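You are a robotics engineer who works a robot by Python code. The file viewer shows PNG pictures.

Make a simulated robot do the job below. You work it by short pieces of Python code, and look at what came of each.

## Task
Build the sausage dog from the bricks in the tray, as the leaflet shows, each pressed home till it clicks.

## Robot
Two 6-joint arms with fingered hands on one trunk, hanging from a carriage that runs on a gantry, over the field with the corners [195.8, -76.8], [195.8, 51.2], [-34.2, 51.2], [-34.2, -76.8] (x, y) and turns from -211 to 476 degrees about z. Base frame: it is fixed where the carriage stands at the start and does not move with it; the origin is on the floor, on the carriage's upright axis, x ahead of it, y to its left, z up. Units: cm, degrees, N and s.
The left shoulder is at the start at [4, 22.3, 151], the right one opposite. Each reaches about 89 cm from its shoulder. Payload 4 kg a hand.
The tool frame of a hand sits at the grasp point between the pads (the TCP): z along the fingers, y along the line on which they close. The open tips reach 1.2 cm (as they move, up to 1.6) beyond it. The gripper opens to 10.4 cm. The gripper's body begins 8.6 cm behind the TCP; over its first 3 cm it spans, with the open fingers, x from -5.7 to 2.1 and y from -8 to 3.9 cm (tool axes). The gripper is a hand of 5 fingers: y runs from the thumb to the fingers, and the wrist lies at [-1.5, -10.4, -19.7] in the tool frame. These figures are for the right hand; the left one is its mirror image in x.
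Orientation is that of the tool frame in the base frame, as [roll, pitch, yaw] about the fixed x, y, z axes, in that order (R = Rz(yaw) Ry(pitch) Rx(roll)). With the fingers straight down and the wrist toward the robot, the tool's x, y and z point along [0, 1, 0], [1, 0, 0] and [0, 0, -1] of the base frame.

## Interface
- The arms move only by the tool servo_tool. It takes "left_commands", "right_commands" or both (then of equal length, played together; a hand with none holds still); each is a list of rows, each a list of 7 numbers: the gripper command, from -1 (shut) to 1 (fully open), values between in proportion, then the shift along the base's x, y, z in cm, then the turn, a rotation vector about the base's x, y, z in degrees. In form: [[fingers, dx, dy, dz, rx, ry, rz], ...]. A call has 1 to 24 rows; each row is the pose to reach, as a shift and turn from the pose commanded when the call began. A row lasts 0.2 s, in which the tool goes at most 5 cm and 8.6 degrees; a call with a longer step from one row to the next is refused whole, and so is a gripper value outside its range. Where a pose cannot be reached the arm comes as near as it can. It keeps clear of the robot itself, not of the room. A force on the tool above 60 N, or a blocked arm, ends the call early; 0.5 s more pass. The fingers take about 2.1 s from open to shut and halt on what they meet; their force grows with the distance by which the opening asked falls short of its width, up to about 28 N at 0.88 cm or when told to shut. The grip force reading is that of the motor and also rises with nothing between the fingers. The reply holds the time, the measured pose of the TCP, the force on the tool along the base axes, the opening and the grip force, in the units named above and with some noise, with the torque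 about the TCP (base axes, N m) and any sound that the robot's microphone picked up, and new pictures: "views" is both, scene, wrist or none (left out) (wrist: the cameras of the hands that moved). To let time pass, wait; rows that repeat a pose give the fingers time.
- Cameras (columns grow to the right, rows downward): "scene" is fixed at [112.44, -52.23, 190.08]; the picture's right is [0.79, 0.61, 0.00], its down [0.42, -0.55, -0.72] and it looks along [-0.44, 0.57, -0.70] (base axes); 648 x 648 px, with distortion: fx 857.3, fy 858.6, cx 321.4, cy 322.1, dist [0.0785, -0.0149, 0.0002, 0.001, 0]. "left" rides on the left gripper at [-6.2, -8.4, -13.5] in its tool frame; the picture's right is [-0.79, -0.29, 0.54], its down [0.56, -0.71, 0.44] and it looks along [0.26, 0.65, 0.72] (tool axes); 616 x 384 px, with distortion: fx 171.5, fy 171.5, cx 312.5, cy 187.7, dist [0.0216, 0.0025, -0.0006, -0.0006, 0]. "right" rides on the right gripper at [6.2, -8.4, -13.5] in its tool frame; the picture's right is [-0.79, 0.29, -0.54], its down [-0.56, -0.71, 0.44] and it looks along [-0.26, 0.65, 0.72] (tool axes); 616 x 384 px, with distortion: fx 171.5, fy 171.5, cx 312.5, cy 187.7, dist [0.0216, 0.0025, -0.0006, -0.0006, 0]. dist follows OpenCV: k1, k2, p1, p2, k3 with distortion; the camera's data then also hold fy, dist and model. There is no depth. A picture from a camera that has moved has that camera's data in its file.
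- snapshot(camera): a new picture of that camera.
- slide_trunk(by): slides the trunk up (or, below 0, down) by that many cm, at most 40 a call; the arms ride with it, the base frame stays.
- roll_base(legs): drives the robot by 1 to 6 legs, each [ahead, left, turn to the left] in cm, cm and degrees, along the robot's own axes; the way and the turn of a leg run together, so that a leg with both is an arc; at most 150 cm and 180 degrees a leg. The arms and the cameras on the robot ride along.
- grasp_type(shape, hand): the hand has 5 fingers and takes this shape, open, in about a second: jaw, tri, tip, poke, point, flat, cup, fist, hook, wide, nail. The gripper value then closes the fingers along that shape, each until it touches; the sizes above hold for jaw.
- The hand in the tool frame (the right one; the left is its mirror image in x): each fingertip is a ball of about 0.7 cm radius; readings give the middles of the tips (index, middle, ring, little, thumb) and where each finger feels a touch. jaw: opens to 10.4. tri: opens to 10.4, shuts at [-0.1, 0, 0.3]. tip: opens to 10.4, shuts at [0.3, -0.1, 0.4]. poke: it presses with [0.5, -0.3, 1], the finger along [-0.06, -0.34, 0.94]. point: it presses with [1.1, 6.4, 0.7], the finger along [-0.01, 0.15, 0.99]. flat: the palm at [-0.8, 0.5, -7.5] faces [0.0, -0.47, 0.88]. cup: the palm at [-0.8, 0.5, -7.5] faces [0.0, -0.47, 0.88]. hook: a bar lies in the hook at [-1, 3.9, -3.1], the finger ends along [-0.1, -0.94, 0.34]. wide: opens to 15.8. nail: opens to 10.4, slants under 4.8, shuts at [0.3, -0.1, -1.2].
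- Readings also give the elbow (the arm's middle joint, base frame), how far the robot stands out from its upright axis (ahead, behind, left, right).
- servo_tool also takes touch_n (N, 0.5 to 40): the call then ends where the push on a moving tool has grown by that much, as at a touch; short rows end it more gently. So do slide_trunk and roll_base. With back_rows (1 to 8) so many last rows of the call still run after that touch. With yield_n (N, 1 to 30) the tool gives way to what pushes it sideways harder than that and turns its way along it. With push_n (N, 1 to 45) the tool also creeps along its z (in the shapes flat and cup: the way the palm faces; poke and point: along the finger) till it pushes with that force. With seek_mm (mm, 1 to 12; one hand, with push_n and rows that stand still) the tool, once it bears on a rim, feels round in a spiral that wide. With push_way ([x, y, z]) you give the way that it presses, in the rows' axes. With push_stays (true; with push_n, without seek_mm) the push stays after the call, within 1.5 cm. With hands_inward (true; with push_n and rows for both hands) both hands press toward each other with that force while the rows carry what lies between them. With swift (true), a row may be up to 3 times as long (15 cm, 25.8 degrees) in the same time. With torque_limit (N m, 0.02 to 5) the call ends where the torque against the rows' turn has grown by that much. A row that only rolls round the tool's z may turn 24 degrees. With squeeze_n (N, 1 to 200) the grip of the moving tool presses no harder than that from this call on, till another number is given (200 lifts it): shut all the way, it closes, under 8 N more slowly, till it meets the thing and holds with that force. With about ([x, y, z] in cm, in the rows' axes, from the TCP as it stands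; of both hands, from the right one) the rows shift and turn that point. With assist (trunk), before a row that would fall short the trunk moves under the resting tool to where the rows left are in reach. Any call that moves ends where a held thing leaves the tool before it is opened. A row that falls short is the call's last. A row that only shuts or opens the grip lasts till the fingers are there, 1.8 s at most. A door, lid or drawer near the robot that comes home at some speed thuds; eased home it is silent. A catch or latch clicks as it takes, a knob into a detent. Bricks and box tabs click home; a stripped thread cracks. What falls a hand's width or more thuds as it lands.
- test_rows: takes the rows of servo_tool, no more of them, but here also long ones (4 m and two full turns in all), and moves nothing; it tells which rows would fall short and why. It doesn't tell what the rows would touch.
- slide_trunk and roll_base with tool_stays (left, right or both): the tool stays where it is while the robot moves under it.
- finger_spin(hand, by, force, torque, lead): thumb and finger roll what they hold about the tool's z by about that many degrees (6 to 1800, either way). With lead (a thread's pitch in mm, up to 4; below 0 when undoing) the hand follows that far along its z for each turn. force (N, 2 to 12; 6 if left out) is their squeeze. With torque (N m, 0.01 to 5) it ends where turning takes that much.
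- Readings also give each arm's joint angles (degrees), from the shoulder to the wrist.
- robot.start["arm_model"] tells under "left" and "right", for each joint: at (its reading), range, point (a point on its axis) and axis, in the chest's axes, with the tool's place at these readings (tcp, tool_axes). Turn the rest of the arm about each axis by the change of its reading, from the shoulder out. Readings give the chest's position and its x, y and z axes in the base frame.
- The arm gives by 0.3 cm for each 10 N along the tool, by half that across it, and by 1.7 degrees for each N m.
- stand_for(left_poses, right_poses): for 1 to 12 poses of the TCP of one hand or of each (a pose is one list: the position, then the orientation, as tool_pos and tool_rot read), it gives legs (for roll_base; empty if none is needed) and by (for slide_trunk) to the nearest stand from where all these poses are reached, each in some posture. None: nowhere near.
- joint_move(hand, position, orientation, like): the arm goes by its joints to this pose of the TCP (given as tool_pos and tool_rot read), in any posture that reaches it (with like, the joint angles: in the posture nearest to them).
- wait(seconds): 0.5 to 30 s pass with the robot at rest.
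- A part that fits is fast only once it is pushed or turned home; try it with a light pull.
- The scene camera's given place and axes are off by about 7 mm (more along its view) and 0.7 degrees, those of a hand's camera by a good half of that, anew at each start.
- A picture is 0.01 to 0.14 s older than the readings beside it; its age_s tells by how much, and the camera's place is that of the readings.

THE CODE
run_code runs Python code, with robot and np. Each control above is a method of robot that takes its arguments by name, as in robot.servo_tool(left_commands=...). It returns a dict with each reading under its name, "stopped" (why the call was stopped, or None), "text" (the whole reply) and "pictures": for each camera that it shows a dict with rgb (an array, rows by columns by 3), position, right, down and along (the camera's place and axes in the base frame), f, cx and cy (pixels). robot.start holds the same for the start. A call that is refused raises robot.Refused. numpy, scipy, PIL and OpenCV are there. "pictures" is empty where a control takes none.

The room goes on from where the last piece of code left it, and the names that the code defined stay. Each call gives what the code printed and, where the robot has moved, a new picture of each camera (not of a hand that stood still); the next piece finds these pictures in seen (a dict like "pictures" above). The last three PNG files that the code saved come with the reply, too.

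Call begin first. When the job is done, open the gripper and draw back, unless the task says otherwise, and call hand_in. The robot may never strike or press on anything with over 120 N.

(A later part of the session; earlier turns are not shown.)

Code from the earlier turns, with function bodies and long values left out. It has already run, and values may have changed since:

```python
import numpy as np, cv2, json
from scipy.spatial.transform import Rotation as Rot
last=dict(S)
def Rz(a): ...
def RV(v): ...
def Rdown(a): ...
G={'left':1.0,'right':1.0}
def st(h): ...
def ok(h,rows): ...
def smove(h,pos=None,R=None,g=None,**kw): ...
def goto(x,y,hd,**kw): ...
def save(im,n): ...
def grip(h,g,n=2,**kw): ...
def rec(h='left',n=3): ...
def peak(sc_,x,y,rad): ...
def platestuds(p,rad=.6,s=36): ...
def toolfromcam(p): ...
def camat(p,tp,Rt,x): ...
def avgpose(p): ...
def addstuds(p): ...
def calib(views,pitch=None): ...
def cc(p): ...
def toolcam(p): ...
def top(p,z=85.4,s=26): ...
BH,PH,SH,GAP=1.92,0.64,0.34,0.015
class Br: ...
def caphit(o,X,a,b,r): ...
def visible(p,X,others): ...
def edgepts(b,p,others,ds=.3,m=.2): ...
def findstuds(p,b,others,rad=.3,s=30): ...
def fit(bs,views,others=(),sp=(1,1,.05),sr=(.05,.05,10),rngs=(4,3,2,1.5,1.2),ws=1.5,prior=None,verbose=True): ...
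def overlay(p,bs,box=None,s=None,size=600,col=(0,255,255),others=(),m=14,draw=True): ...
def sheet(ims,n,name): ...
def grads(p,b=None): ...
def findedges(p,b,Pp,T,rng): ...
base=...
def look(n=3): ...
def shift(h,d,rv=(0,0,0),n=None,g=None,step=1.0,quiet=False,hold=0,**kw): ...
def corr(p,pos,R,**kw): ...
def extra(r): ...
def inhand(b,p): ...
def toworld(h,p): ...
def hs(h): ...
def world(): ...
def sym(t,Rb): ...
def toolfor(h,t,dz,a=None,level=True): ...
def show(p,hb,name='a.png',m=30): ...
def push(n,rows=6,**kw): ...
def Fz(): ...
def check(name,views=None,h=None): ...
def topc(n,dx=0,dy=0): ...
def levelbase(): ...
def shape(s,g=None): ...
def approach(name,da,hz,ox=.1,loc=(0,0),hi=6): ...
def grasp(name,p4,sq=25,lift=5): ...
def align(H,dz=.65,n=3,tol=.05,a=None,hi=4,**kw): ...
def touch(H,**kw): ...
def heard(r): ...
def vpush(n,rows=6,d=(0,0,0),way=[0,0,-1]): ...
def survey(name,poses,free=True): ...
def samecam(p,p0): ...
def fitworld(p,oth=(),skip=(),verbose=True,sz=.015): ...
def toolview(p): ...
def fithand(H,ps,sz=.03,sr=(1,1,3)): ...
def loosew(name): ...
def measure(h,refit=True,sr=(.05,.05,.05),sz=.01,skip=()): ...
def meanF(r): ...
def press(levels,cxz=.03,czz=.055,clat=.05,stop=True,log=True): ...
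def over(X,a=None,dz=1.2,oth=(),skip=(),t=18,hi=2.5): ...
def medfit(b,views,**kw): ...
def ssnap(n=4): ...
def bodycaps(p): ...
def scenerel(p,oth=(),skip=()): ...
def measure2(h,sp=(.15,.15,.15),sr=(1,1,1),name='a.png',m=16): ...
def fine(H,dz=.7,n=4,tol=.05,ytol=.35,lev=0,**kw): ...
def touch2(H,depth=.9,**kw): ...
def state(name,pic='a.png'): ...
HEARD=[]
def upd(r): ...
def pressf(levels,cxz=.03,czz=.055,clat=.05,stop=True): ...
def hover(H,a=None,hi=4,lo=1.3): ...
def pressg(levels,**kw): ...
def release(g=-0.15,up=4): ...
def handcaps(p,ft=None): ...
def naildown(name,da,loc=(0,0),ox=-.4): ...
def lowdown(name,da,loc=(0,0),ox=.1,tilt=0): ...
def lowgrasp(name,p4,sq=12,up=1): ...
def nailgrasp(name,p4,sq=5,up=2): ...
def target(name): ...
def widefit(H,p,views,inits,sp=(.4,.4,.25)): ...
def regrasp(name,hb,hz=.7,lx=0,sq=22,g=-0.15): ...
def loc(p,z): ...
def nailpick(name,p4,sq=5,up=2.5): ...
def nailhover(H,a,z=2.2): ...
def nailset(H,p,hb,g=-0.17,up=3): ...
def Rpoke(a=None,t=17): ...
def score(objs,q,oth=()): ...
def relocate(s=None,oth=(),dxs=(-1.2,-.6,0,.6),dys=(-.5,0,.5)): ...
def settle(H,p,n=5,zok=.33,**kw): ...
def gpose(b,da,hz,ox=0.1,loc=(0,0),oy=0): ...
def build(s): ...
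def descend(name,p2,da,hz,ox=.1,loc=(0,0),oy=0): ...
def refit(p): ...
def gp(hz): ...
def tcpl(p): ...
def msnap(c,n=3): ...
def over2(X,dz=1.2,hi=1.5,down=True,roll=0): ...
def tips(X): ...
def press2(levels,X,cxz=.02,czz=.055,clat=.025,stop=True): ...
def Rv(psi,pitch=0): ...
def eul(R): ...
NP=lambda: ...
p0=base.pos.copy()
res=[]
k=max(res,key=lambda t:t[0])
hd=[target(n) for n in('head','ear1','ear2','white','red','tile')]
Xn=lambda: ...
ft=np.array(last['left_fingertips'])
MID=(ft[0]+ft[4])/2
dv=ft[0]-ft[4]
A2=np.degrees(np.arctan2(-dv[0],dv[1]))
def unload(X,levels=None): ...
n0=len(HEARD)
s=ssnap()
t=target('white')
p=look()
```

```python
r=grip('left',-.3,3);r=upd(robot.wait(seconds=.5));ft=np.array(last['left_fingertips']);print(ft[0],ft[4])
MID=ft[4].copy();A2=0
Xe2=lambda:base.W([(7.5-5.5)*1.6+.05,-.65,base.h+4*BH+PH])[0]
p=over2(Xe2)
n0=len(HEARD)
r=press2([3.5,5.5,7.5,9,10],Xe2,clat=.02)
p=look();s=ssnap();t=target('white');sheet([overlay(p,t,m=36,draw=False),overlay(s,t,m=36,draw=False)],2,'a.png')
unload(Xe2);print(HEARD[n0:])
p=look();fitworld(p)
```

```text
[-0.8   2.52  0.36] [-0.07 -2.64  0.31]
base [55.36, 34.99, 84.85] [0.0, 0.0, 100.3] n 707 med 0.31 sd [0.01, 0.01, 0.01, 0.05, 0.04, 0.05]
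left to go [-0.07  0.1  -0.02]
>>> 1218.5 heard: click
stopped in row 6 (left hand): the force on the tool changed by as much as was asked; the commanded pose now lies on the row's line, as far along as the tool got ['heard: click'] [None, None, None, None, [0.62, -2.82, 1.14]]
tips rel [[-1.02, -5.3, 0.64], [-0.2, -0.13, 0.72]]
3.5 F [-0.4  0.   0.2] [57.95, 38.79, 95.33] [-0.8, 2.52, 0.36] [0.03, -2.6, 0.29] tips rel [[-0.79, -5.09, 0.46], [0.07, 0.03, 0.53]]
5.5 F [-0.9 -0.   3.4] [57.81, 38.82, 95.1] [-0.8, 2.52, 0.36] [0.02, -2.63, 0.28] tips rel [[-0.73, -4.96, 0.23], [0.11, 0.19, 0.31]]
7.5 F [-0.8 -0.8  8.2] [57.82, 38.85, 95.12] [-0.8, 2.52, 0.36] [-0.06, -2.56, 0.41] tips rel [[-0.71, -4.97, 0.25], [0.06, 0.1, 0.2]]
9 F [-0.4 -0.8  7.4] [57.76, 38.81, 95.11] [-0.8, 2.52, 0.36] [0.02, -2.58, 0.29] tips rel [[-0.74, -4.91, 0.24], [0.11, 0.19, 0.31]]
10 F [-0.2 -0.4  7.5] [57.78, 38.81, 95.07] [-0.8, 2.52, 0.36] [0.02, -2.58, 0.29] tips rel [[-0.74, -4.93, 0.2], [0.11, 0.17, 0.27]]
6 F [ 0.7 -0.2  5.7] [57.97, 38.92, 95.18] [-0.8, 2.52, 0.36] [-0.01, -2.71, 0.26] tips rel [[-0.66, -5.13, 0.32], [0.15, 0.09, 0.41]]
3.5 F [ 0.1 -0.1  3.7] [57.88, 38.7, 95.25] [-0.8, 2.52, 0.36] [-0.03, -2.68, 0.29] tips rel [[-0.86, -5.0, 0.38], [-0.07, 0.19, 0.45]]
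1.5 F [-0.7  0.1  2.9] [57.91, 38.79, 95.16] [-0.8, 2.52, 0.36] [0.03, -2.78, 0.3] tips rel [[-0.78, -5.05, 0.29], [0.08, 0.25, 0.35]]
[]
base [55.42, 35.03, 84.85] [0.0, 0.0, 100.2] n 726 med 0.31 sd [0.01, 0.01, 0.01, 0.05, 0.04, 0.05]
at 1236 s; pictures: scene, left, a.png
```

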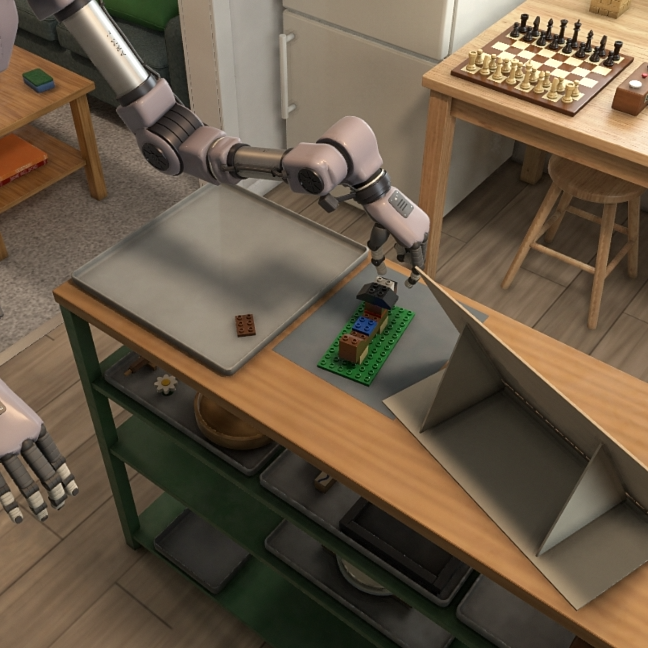

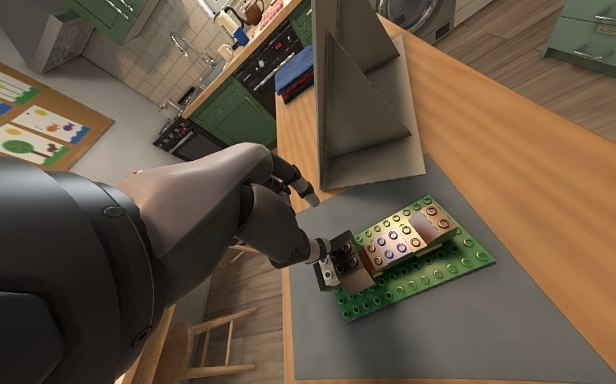

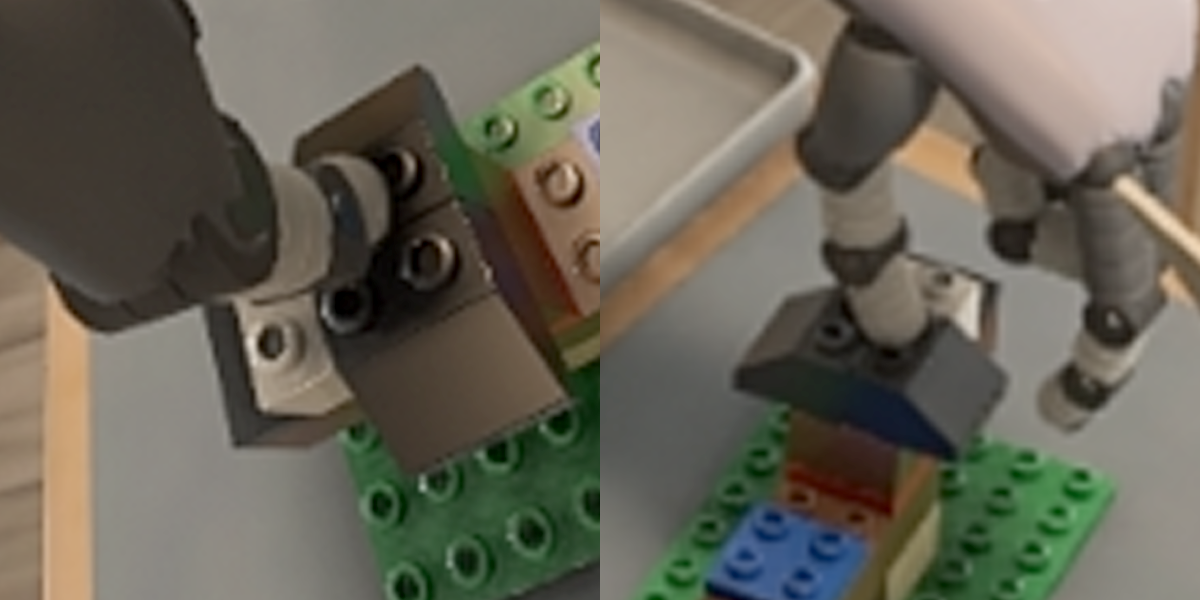

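```python
print(HEARD)
print(last['left_joint angles'],last['chest position'])
for psi in(-80,-65,-50):
    R=Rv(psi);f=np.array([np.cos(np.radians(psi)),np.sin(np.radians(psi)),0])
    poses=[list(map(float,NP()-f*k+[0,0,z]))+eul(R) for k,z in((0,0),(5,0),(5,12))]
    r=robot.stand_for(left_poses=poses);print(psi,eul(R),r['text'].replace('\n',' | '))
am=robot.start['arm_model']['left']
def FK(q):
    Rm=np.eye(3);t=np.zeros(3);pts=[]
    for i in range(7):
        a=np.array(am['axis'][i]);c=np.array(am['point'][i]);pts.append(Rm@c+t)
        if np.linalg.norm(a)<.5: continue
        Ri=RV(a/np.linalg.norm(a)*(q[i]-am['at'][i]));t=Rm@(c-Ri@c)+t;Rm=Rm@Ri
    return Rm@np.array(am['tcp'])+t,Rm@np.array(am['tool_axes']).T,pts
ch=np.array(last['chest position']);print(FK(last['left_joint angles'])[0]+ch,last['left_tool_pos'])
from scipy.optimize import least_squares
rg=np.array(am['range']);idx=[0,1,3,4,5,6]
def IK(pos,R,ch,n=25):
    sols=[];rs=np.random.RandomState(0)
    def Q(x): q=np.zeros(7);q[idx]=x;return q
    def f(x):
        p_,R_,_=FK(Q(x));return np.r_[p_+ch-pos,Rot.from_matrix(R_@R.T).as_rotvec(degrees=True)*.3]
    for i in range(n):
        o=least_squares(f,rs.uniform(rg[idx,0],rg[idx,1]),bounds=(rg[idx,0],rg[idx,1]),max_nfev=60)
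        if o.cost<1e-3 and not any(np.abs(Q(o.x)-s_).max()<1 for s_ in sols): sols.append(Q(o.x))
    return sols
for c in([5,15,141.5],[8,22,141.5],[5,15,131.5],[0,15,131.5]):
    for psi in(-80,-60):
        for q in IK(NP(),Rv(psi),np.array(c),10): print(c,psi,q.round(0),'elbow',(FK(q)[2][3]+c).round(0))
```

```text
[(470.7, 'heard: click'), (553.1, 'heard: click'), (706.5, 'heard: click'), (772.1, 'heard: click'), (829.2, 'heard: click'), (899.3, 'heard: click'), (965.7, 'heard: click'), (1010.4, 'heard: click'), (1121.8, 'heard: pop, click'), (1158.1, 'heard: click'), (1173.2, 'heard: pop'), (1218.5, 'heard: click')]
[23.5, 11.1, 0.0, 83.5, 5.4, -70.5, 8.7] [-2.94, 1.96, 141.54]
-80 [-94.3, -14.2, -169.0] legs: [[15.0, 15.0, 0.0]] | by: -10.0
-65 [-94.3, -14.2, -154.0] legs: [[7.5, 7.5, 0.0]] | by: -20.0
-50 [-94.3, -14.2, -139.0] legs: [[7.5, 7.5, 0.0]] | by: -10.0
[57.91261841 38.59600121 98.84917157] [57.83, 38.77, 98.85]
[5, 15, 141.5] -80 [  24.   26.    0.   37. -109.   91. -105.] elbow [ 24.  53. 115.]
[5, 15, 141.5] -80 [ 21.  23.   0.  64.  71. -96.  98.] elbow [ 23.  51. 113.]
[5, 15, 141.5] -60 [  8.  28.   0.  58. -98.  75. -85.] elbow [ 16.  53. 112.]
[5, 15, 141.5] -60 [  6.  26.   0.  83.  75. -78. 119.] elbow [ 15.  52. 111.]
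[8, 22, 141.5] -80 [  13.   22.    0.   56. -109.   89.  -94.] elbow [ 22.  57. 111.]
[8, 22, 141.5] -80 [ 11.  18.   0.  81.  68. -94. 108.] elbow [ 21.  55. 110.]
[8, 22, 141.5] -60 [   0.   23.    0.   72. -103.   71.  -77.] elbow [ 15.  58. 110.]
[8, 22, 141.5] -60 [ -1.  18.   0.  96.  66. -77. 125.] elbow [ 14.  55. 109.]
[5, 15, 131.5] -80 [  19.   32.    0.   60. -102.   98.  -87.] elbow [ 21.  55. 105.]
[5, 15, 131.5] -80 [  17.   30.    0.   86.   81. -101.  116.] elbow [ 20.  54. 104.]
[5, 15, 131.5] -60 [  5.  35.   0.  77. -94.  78. -68.] elbow [ 15.  57. 104.]
[5, 15, 131.5] -60 [  3.  34.   0. 102.  80. -79. 135.] elbow [ 13.  57. 103.]
[0, 15, 131.5] -80 [  30.   28.    0.   45. -109.   99.  -93.] elbow [ 22.  54. 107.]
[0, 15, 131.5] -80 [  28.   25.    0.   71.   74. -104.  111.] elbow [ 21.  52. 105.]
[0, 15, 131.5] -60 [  16.   31.    0.   66. -100.   81.  -71.] elbow [ 15.  55. 104.]
[0, 15, 131.5] -60 [ 13.  29.   0.  91.  75. -85. 132.] elbow [ 14.  54. 103.]
at 1236 s; pictures: scene
```

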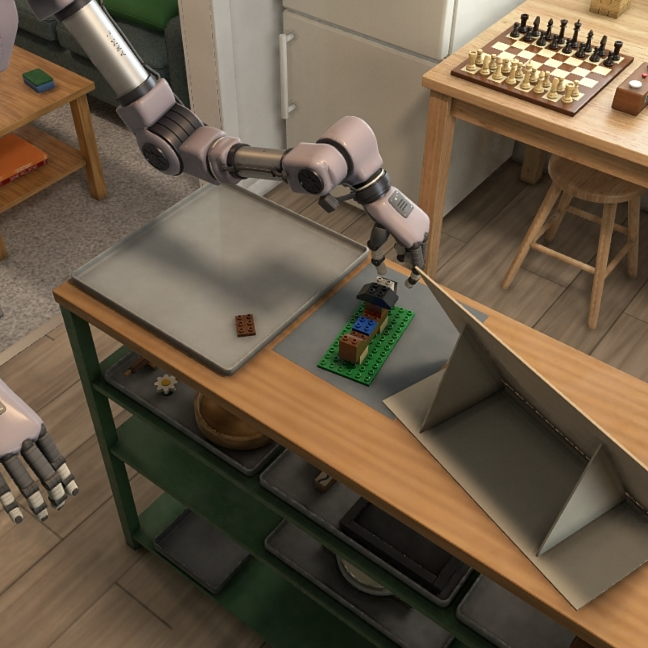

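```python
r=smove('left',[50,42,108],Rdown(5),quiet=True)
goto(5,15,0);print(last['left_tool_pos'],last['right_tool_pos'])
PSI=base.yaw()-180+5
fw=np.array([np.cos(np.radians(PSI)),np.sin(np.radians(PSI)),0])
ch=np.array(last['chest position']);q0=np.array(last['left_joint angles'])
tgt=NP()-fw*6+[0,0,14]
sols=[q for q in IK(tgt,Rv(PSI),ch,14) if q[5]<0];print(q0,sols)
q1=sols[0]
for u in np.linspace(0,1,9):
    p_,R_,pts=FK(q0+(q1-q0)*u);print(round(u,2),(p_+ch).round(0),'wrist',(pts[6]+ch).round(0),'cam',(p_+ch+R_@[-6.2,-8.4,-13.5]).round(0),'knuckle',(p_+ch+R_@[3,4,-7]).round(0))
```

```text
[4.63, 15.01, -0.1] [59.7, 9.4, 46.2, 33.3]
[57.75, 54.64, 108.04] [56.72, -12.35, 108.21]
[ 14.7  26.7   0.  110.4  21.7 -86.9  13.2] [array([ 12.39763936,  42.75773321,   0.        ,  89.72040919,
        93.05434837, -94.84450722, 120.44183539])]
0.0 [ 58.  55. 108.] wrist [ 50.  55. 124.] cam [ 50.  48. 122.] knuckle [ 61.  58. 115.]
0.12 [ 57.  53. 106.] wrist [ 51.  56. 122.] cam [ 51.  48. 122.] knuckle [ 61.  58. 112.]
0.25 [ 56.  51. 105.] wrist [ 51.  57. 120.] cam [ 53.  50. 122.] knuckle [ 60.  58. 109.]
0.38 [ 56.  50. 104.] wrist [ 51.  58. 119.] cam [ 54.  51. 121.] knuckle [ 58.  58. 106.]
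0.5 [ 55.  49. 104.] wrist [ 51.  59. 117.] cam [ 56.  53. 120.] knuckle [ 56.  58. 104.]
0.62 [ 54.  48. 104.] wrist [ 51.  60. 116.] cam [ 57.  56. 119.] knuckle [ 54.  57. 103.]
0.75 [ 54.  48. 104.] wrist [ 50.  61. 115.] cam [ 57.  58. 117.] knuckle [ 51.  56. 102.]
0.88 [ 53.  48. 105.] wrist [ 50.  61. 114.] cam [ 57.  61. 115.] knuckle [ 49.  55. 102.]
1.0 [ 53.  48. 105.] wrist [ 49.  62. 114.] cam [ 57.  63. 113.] knuckle [ 47.  54. 103.]
at 1238 s; pictures: scene, right, left
```

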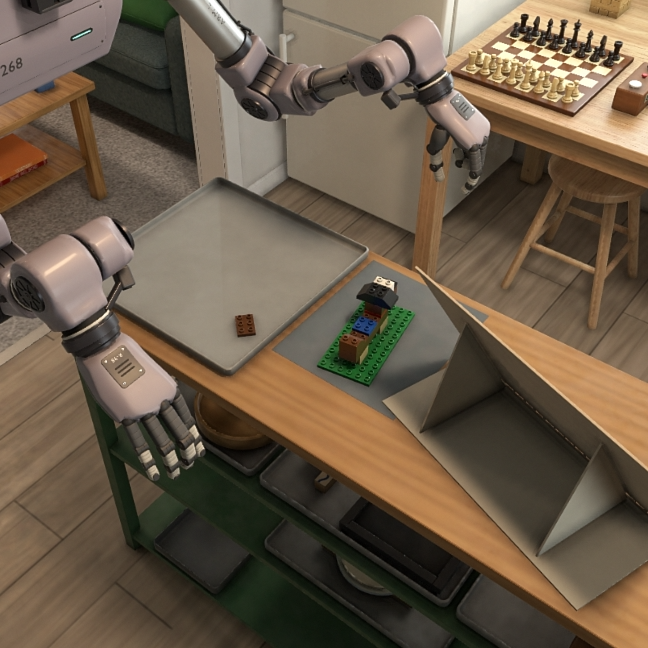

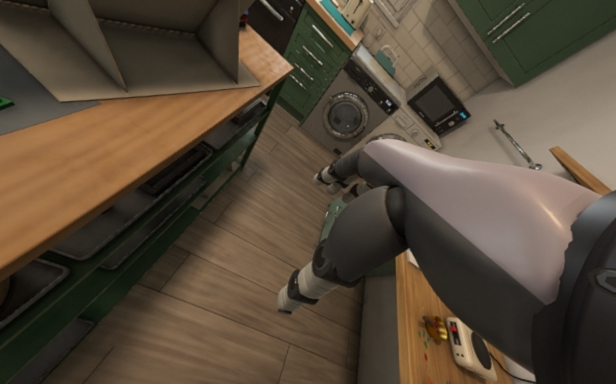

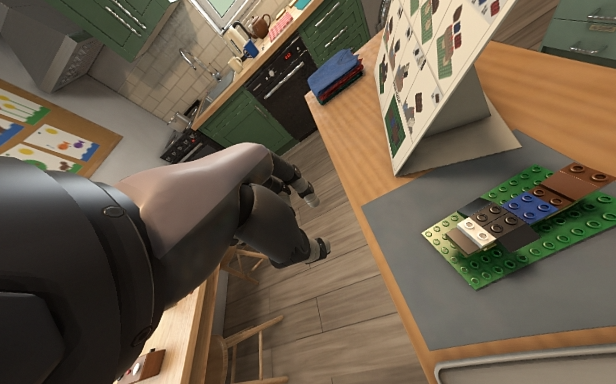

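```python
def jpath(q1,n=22):
    q0=np.array(last['left_joint angles']);pA,RA,_=FK(q0);rows=[]
    for u in np.linspace(0,1,n+1)[1:]:
        p_,R_,_=FK(q0+(q1-q0)*u);rows.append([float(G['left'])]+list(map(float,p_-pA))+list(map(float,Rot.from_matrix(R_@RA.T).as_rotvec(degrees=True))))
    good,t=ok('left',rows);print(t[:300]);assert good
    return upd(robot.servo_tool(left_commands=rows))
QHOME=q0.copy();QPIN=q1.copy()
r=jpath(q1,24);st('left')
r=grip('left',-.24,2);print(last['left_fingertips'],last['left_gripper_width'])
p=look();fitworld(p)
```

```text
every row is in reach
left fingertips at the last pose, as now bent (base frame): [[52.8, 47.9, 102.6], [50.5, 52.4, 106.2], [48.9, 52.8, 107.0], [47.3, 52.9, 107.7], [53.3, 47.8, 107.8]]
left pos [52.62, 48.18, 105.26] rot [-94.0, -14.4, -164.0] F [0.1, 0.0, -0.7] w 3.62 gf 0.1 q [12.5, 42.8, 0.0, 89.5, 93.4, -95.1, 120.4]
[[-0.68, 2.58, 0.39], [1.03, -0.34, -4.63], [2.58, -0.72, -5.58], [4.25, -0.96, -6.19], [-0.01, -2.81, 0.32]] 3.86
base [55.47, 34.88, 84.84] [-0.0, 0.0, 100.3] n 654 med 0.3 sd [0.01, 0.02, 0.01, 0.05, 0.05, 0.1]
at 1245 s; pictures: scene, left
```

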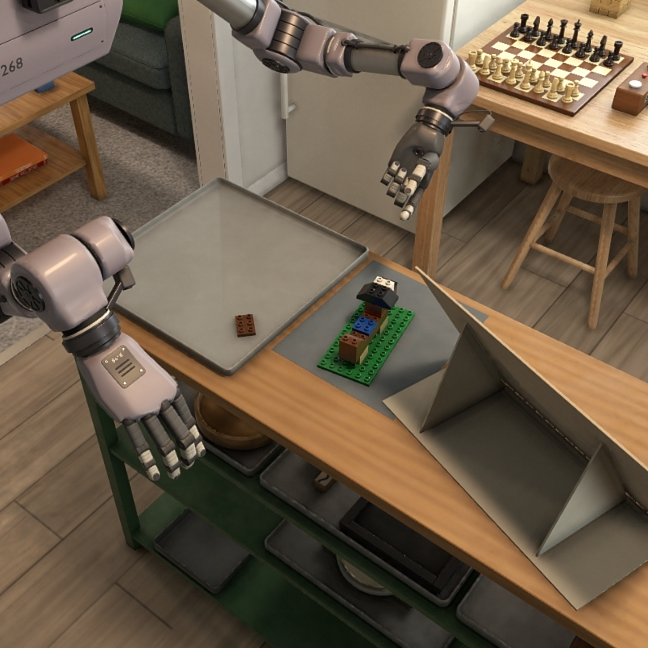

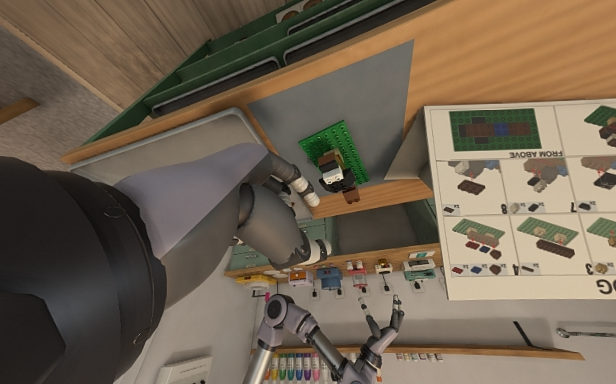

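```python
PM=np.array([-.28,-.09,.33]);RP=Rv(PSI)
NP=lambda:base.W([7.4,0,base.h+2*BH+PH+(BH+PH)/2])[0]+[0,0,.25]
def pp(k,z=0): return NP()-RP@PM-fw*k+[0,0,z]
r=smove('left',pp(4.5,4),RP,quiet=True,touch_n=4,step=1.5);print(r['stopped'])
p=look();fitworld(p)
r=corr(p,pp(4,0),RP,step=.4,touch_n=2.5,quiet=True);print(r['stopped'],r.get('left_touch'))
p=look();fitworld(p);print((base.R.T@(p['tp']-pp(0))).round(2))
s=ssnap();hd=[target(n) for n in('head','white','tile')]
sheet([overlay(p,hd,m=50,size=700,others=world()),overlay(s,hd,m=50,size=700,draw=False)],2,'a.png')
```

```text
None
base [55.41, 34.96, 84.82] [-0.0, 0.1, 100.4] n 605 med 0.26 sd [0.01, 0.03, 0.01, 0.05, 0.05, 0.09]
None None
base [55.35, 34.71, 84.86] [-0.0, -0.0, 100.4] n 595 med 0.27 sd [0.01, 0.03, 0.01, 0.05, 0.05, 0.09]
[4.25 0.19 0.2 ]
at 1253 s; pictures: scene, left, a.png
```

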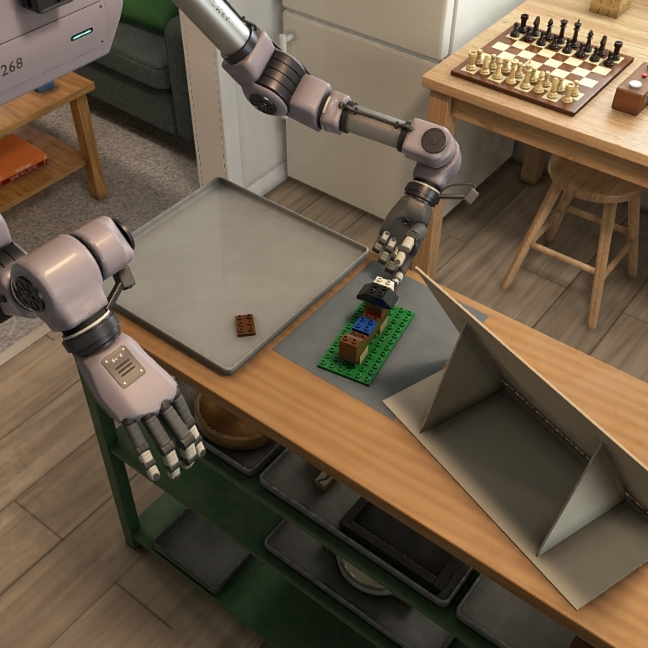

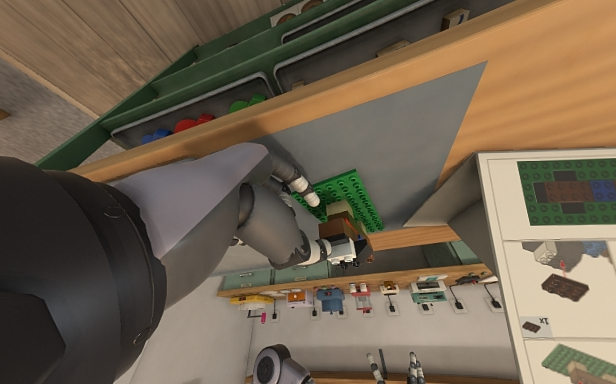

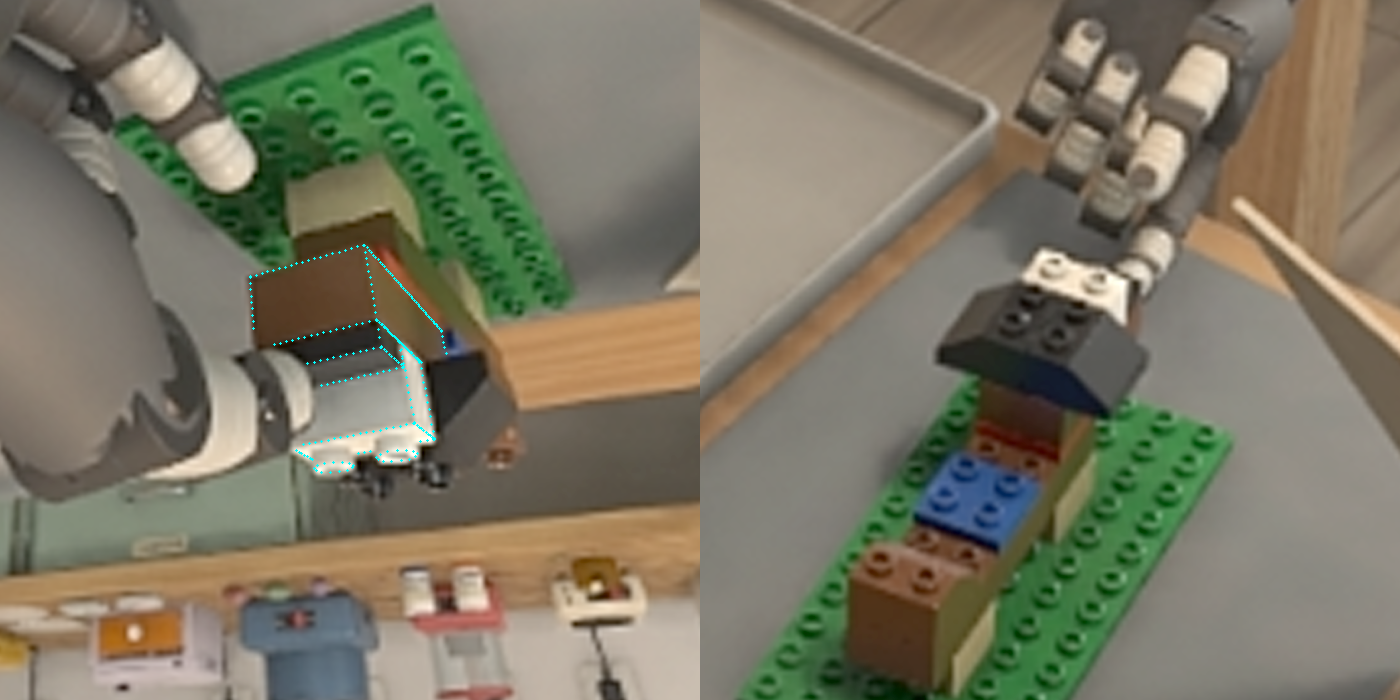

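```python
fitworld(p,sz=.3);fitworld(p,sz=.3)
NP=lambda:np.r_[base.W([7.4,0,0])[0][:2],91.48]
r=corr(p,pp(1.8,0),RP,step=.4,touch_n=2.5,quiet=True);print(r['stopped'],r.get('left_touch'))
p=look();fitworld(p,sz=.3)
def tipsw(p): 
    return [(base.R.T@(p['tp']+p['Rt']@np.array(last['left_fingertips'][i])-base.pos)-[0,0,base.h+2*BH+PH]).round(2).tolist() for i in(0,4)]
print('tips in plate frame, z from head bottom',tipsw(p))
s=ssnap();hd=[target(n) for n in('head','white','tile')]
sheet([overlay(p,hd,m=40,size=700,others=world()),overlay(s,hd,m=30,size=700,draw=False)],2,'a.png')
```

```text
base [55.36, 34.96, 85.0] [-0.0, 0.0, 100.2] n 599 med 0.22 sd [0.01, 0.04, 0.02, 0.05, 0.05, 0.09]
base [55.36, 34.97, 85.0] [-0.0, 0.0, 100.2] n 599 med 0.22 sd [0.01, 0.04, 0.02, 0.05, 0.05, 0.09]
None None
base [55.45, 34.99, 84.99] [-0.0, 0.0, 100.1] n 565 med 0.21 sd [0.01, 0.04, 0.02, 0.05, 0.05, 0.08]
tips in plate frame, z from head bottom [[9.22, 0.43, -1.31], [8.94, -0.28, 4.07]]
at 1255 s; pictures: scene, left, a.png
```

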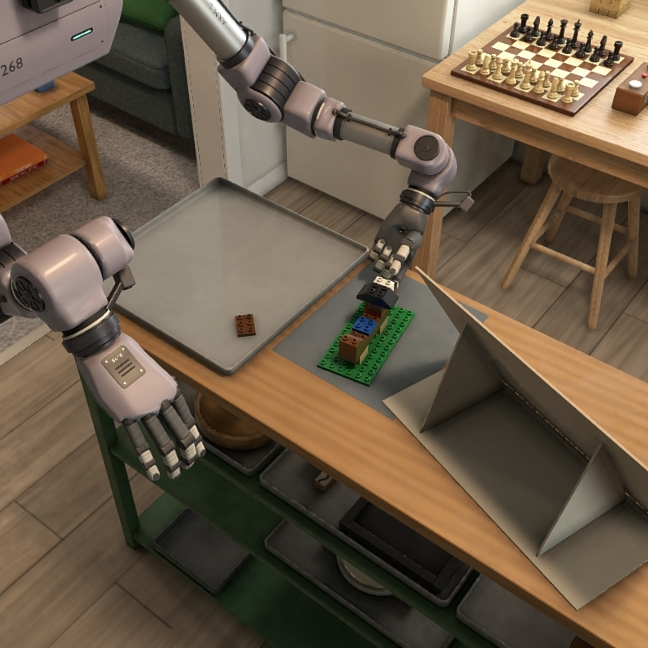

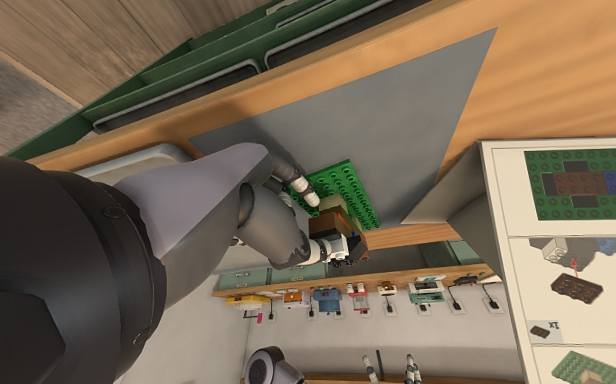

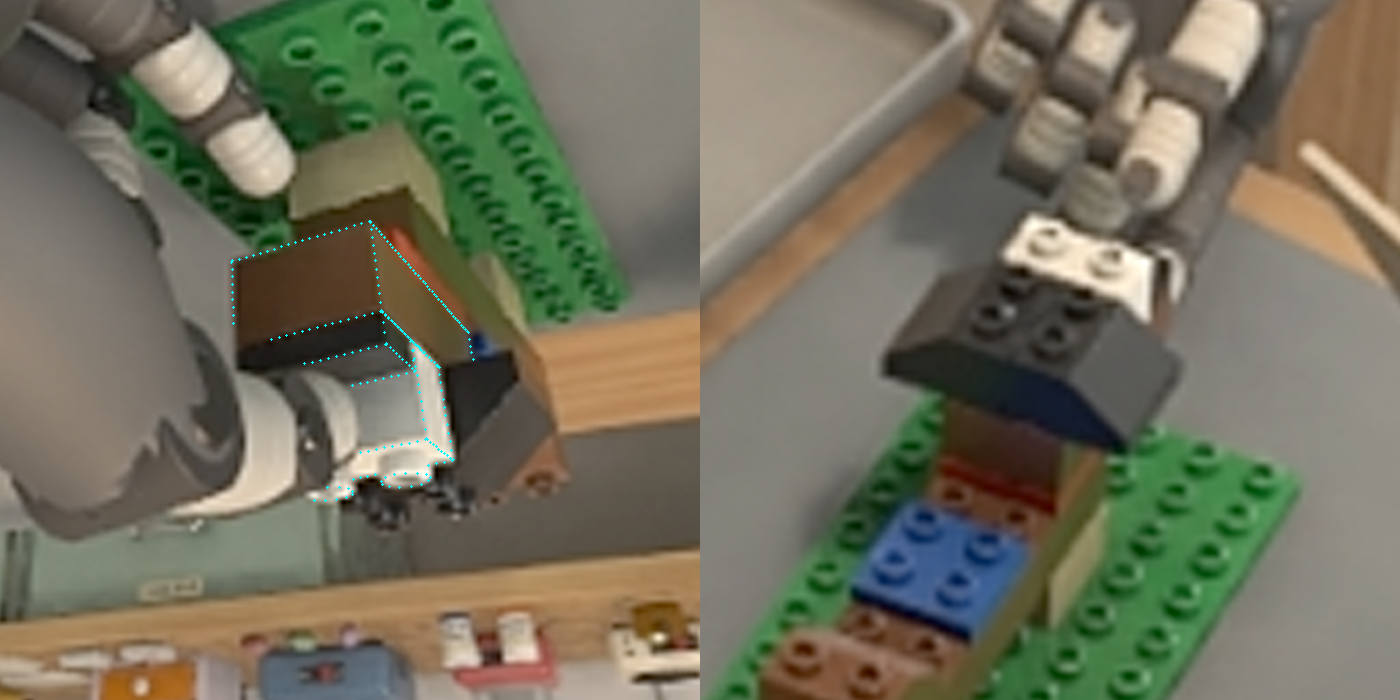

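```python
r=shift('left',base.R@np.array([-1.7,-.05,0]),step=.2,touch_n=2,quiet=True);print(r['stopped'],r.get('left_touch'))
p=look();fitworld(p,sz=.3);tw=np.array(tipsw(p));print(tw)
m=tw.mean(0);d=np.array([7.38-m[0],0,1.38-m[2]])
if np.abs(d).max()>.06:
    r=shift('left',base.R@d,touch_n=2,quiet=True);p=look();fitworld(p,sz=.3);tw=np.array(tipsw(p));print(tw)
r=grip('left',-.42,2);print(r.get('left_touch'),r['left_gripper_width'],meanF(r))
p=look();fitworld(p,sz=.3);tw=np.array(tipsw(p));print(tw)
s=ssnap();hd=[target(n) for n in('head','white','tile')]
sheet([overlay(p,hd,m=30,size=700,draw=False),overlay(s,hd,m=30,size=700,draw=False)],2,'a.png')
```

```text
None [None, None, None, None, [-0.01, -2.65, 1.07]]
base [55.46, 35.0, 84.84] [-0.0, 0.1, 100.2] n 545 med 0.2 sd [0.01, 0.04, 0.02, 0.04, 0.05, 0.07]
[[ 7.59  0.35 -1.32]
 [ 7.31 -0.35  4.06]]
base [55.47, 35.0, 84.84] [-0.0, 0.1, 100.2] n 538 med 0.21 sd [0.01, 0.04, 0.02, 0.05, 0.05, 0.07]
[[ 7.59  0.35 -1.32]
 [ 7.3  -0.35  4.06]]
[None, None, None, None, [-0.24, -2.69, 1.2]] 2.97 [0.28 0.55 1.06]
base [55.45, 34.96, 84.85] [-0.0, 0.0, 100.3] n 549 med 0.22 sd [0.01, 0.04, 0.02, 0.04, 0.05, 0.07]
[[ 7.57  0.16 -0.76]
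 [ 7.38 -0.26  3.76]]
at 1260 s; pictures: scene, left, a.png
```

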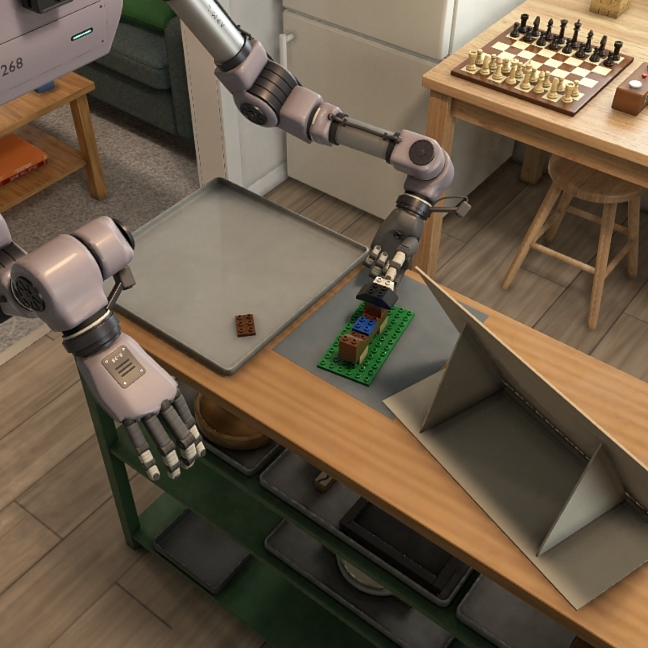

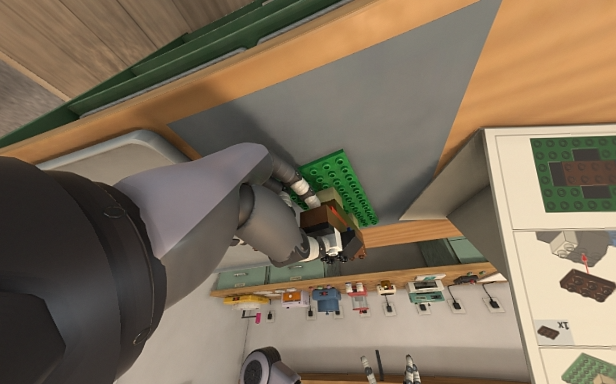

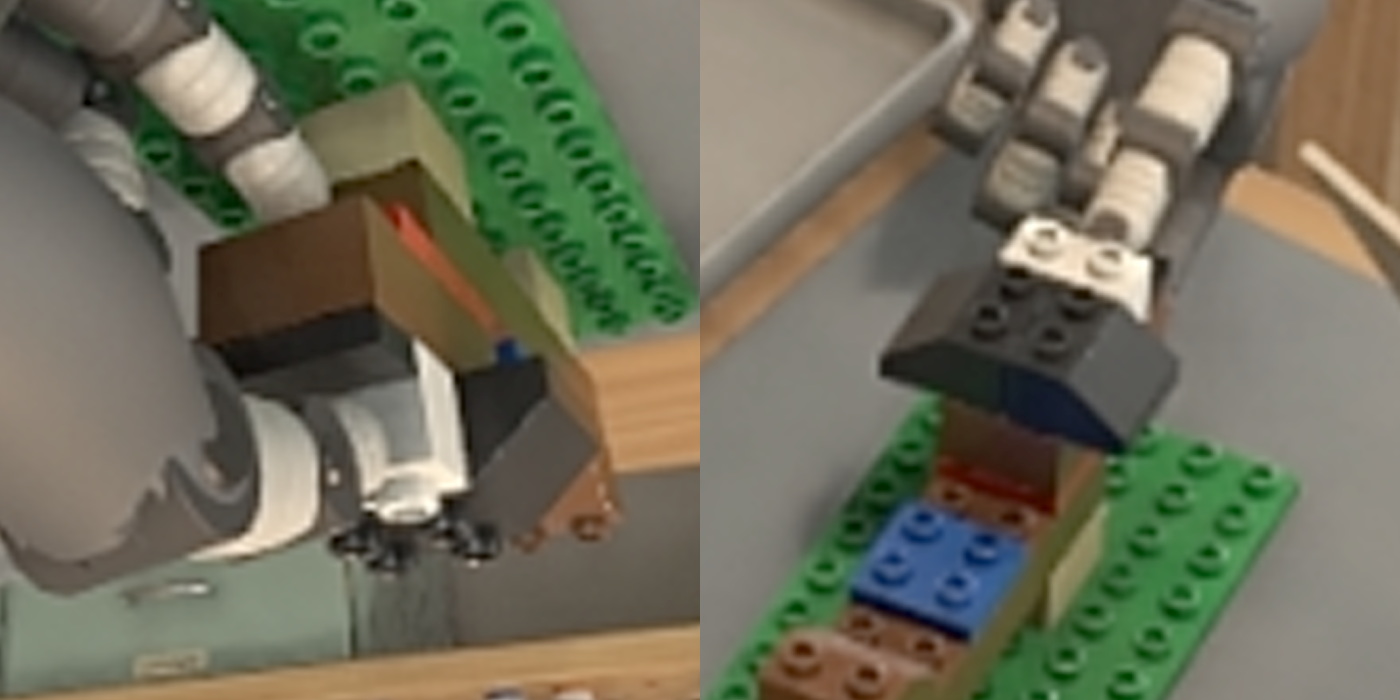

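```python
r=shift('left',base.R@np.array([-.04,0,-.06]),base.R[:,1]*4,n=3,hold=3,quiet=True);print(r.get('left_touch'),meanF(r))
p=look();fitworld(p,sz=.3);tw=np.array(tipsw(p));print(tw)
n0=len(HEARD)
G['left']=-1;r=upd(robot.servo_tool(left_commands=[[-1,0,0,0,0,0,0]]*5,squeeze_n=4));r=upd(robot.wait(seconds=1));extra(r);print(last['left_fingertips'])
p=look();fitworld(p,sz=.3);tw=np.array(tipsw(p));print(tw)
s=ssnap();hd=[target(n) for n in('head','white','tile')]
sheet([overlay(p,hd,m=30,size=700,draw=False),overlay(s,hd,m=30,size=700,draw=False)],2,'a.png')
```

```text
None [ 0.2  -0.21  0.34]
base [55.37, 34.86, 84.89] [-0.0, 0.0, 100.2] n 566 med 0.23 sd [0.01, 0.04, 0.02, 0.05, 0.05, 0.08]
[[ 7.4   0.2  -0.9 ]
 [ 7.43 -0.25  3.43]]
left_ft_force: [0.3, -0.2, 1.6] | left_mean force: [-0.07, -0.11, 1.62] | left_ft_torque: [0.0, -0.01, 0.02] | left_gripper_width: 1.99 | left_grip_force: 3.6 | left_touch: [[-0.5, 1.19, 0.52], -, -, -, [-0.12, -1.4, 0.31]] | stops so far: 2
[[-0.73, 1.66, 0.37], [1.02, -0.48, -5.48], [2.7, -0.58, -6.31], [4.21, -0.93, -6.74], [0.09, -1.96, 0.37]]
base [55.36, 34.82, 84.88] [-0.0, 0.0, 100.3] n 555 med 0.23 sd [0.01, 0.04, 0.02, 0.05, 0.05, 0.08]
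[[ 7.44 -0.   -0.49]
 [ 7.42 -0.14  3.22]]
at 1275 s; pictures: scene, left, a.png
```

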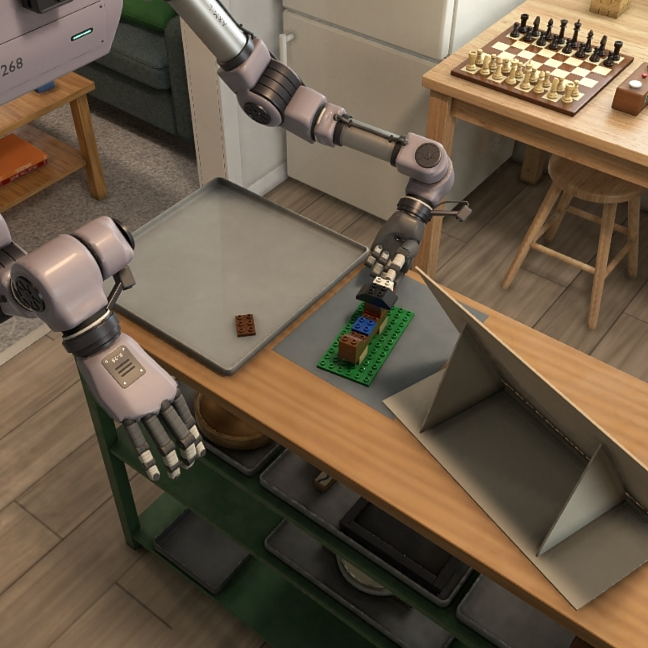

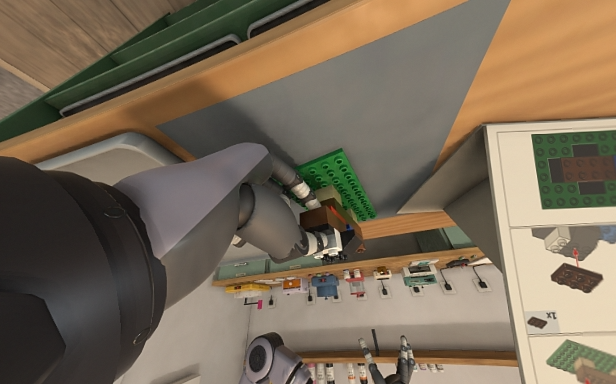

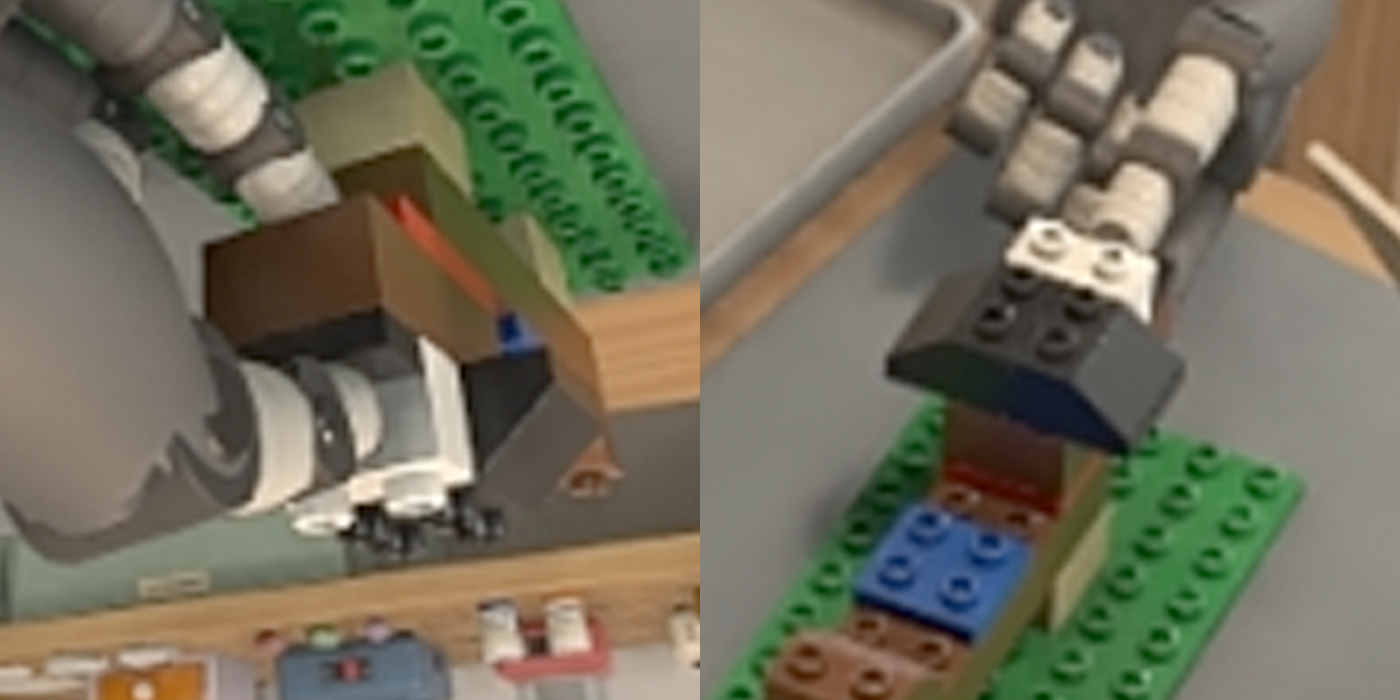

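```python
def nullF():
    for i in range(3):
        r=upd(robot.wait(seconds=.8));F=meanF(r)
        if abs(F[2]-.4)<.9: break
        shift('left',[0,0,float(np.clip((F[2]-.4)*.035,-.08,.1))],n=1,hold=1,quiet=True)
    print('grip',r['left_grip_force'],'w',r['left_gripper_width'],'F',F,r.get('left_touch'))
nullF()
for sq in(6,8.5,11,13.5):
    r=upd(robot.servo_tool(left_commands=[[-1,0,0,0,0,0,0]]*4,squeeze_n=sq));print(sq,meanF(r));nullF()
print(HEARD[n0:])
p=look();s=ssnap();hd=[target(n) for n in('head','white','tile')]
sheet([overlay(p,hd,m=30,size=700,draw=False),overlay(s,hd,m=30,size=700,draw=False)],2,'a.png')
```

```text
grip 4.0 w 2.04 F [ 0.13 -0.25  1.19] [[-0.52, 1.11, 0.61], None, None, None, [-0.05, -1.4, 0.3]]
6 [0.15 0.02 1.11]
grip 5.9 w 1.9 F [ 0.25 -0.08  0.99] [[-0.53, 1.11, 0.56], None, None, None, [-0.1, -1.4, 0.32]]
8.5 [ 0.57 -0.17  0.91]
grip 8.3 w 1.92 F [0.51 0.23 0.95] [[-0.45, 1.22, 0.65], None, None, None, [0.07, -1.29, 0.28]]
11 [0.46 0.4  1.52]
grip 11.1 w 1.76 F [-0.13  0.03 -0.85] [[-0.6, 1.18, 0.62], None, None, None, [0.0, -1.28, 0.32]]
13.5 [-0.25  0.19 -0.34]
grip 13.4 w 1.85 F [ 0.32 -0.15  0.13] [[-0.59, 1.18, 0.52], None, None, None, [-0.06, -1.34, 0.28]]
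[]
at 1289 s; pictures: scene, a.png
```

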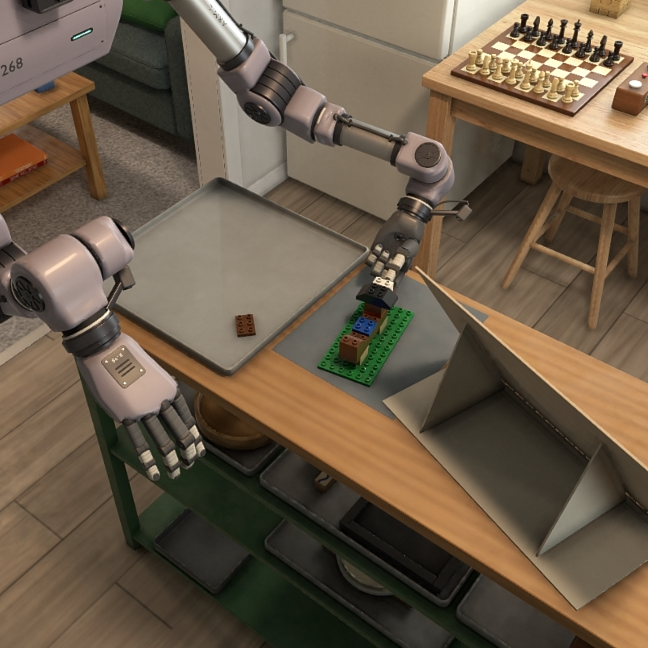

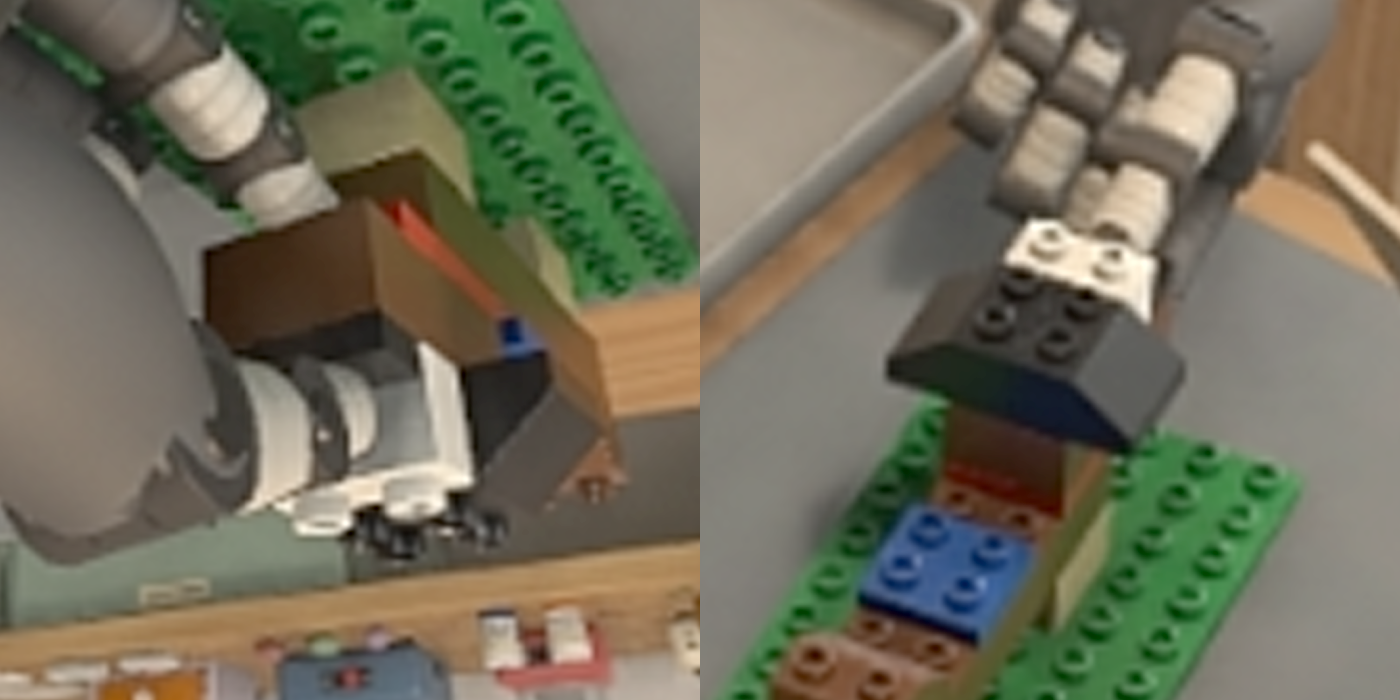

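```python
r=upd(robot.servo_tool(left_commands=[[-1,0,0,0,0,0,0]]*3,squeeze_n=4))
r=grip('left',-.36,3);print(r.get('left_touch'),r['left_gripper_width'],meanF(r))
r=shift('left',-fw*1.0,step=.25,quiet=True,touch_n=2);print(r['stopped'])
r=shift('left',-fw*4,step=.7,quiet=True,touch_n=3);print(r['stopped'])
r=smove('left',pp(6,14),RP,quiet=True,step=2)
p=look(6);fitworld(p,sz=.3);print(HEARD[-2:])
im=p['rgb'][90:320,410:616][::-1,::-1];save(cv2.resize(im,(206*6,230*6),interpolation=cv2.INTER_CUBIC),'a.png')
```

```text
STOPPED: stopped in row 3 (left hand): the held thing left the tool; the commanded pose is now the measured one
None 3.13 [ 0.02  0.03 -0.19]
None
None
base [55.55, 34.91, 85.11] [-0.0, 0.0, 101.2] n 667 med 0.22 sd [0.01, 0.05, 0.04, 0.05, 0.05, 0.09]
[(1173.2, 'heard: pop'), (1218.5, 'heard: click')]
at 1298 s; pictures: scene, left, a.png
```

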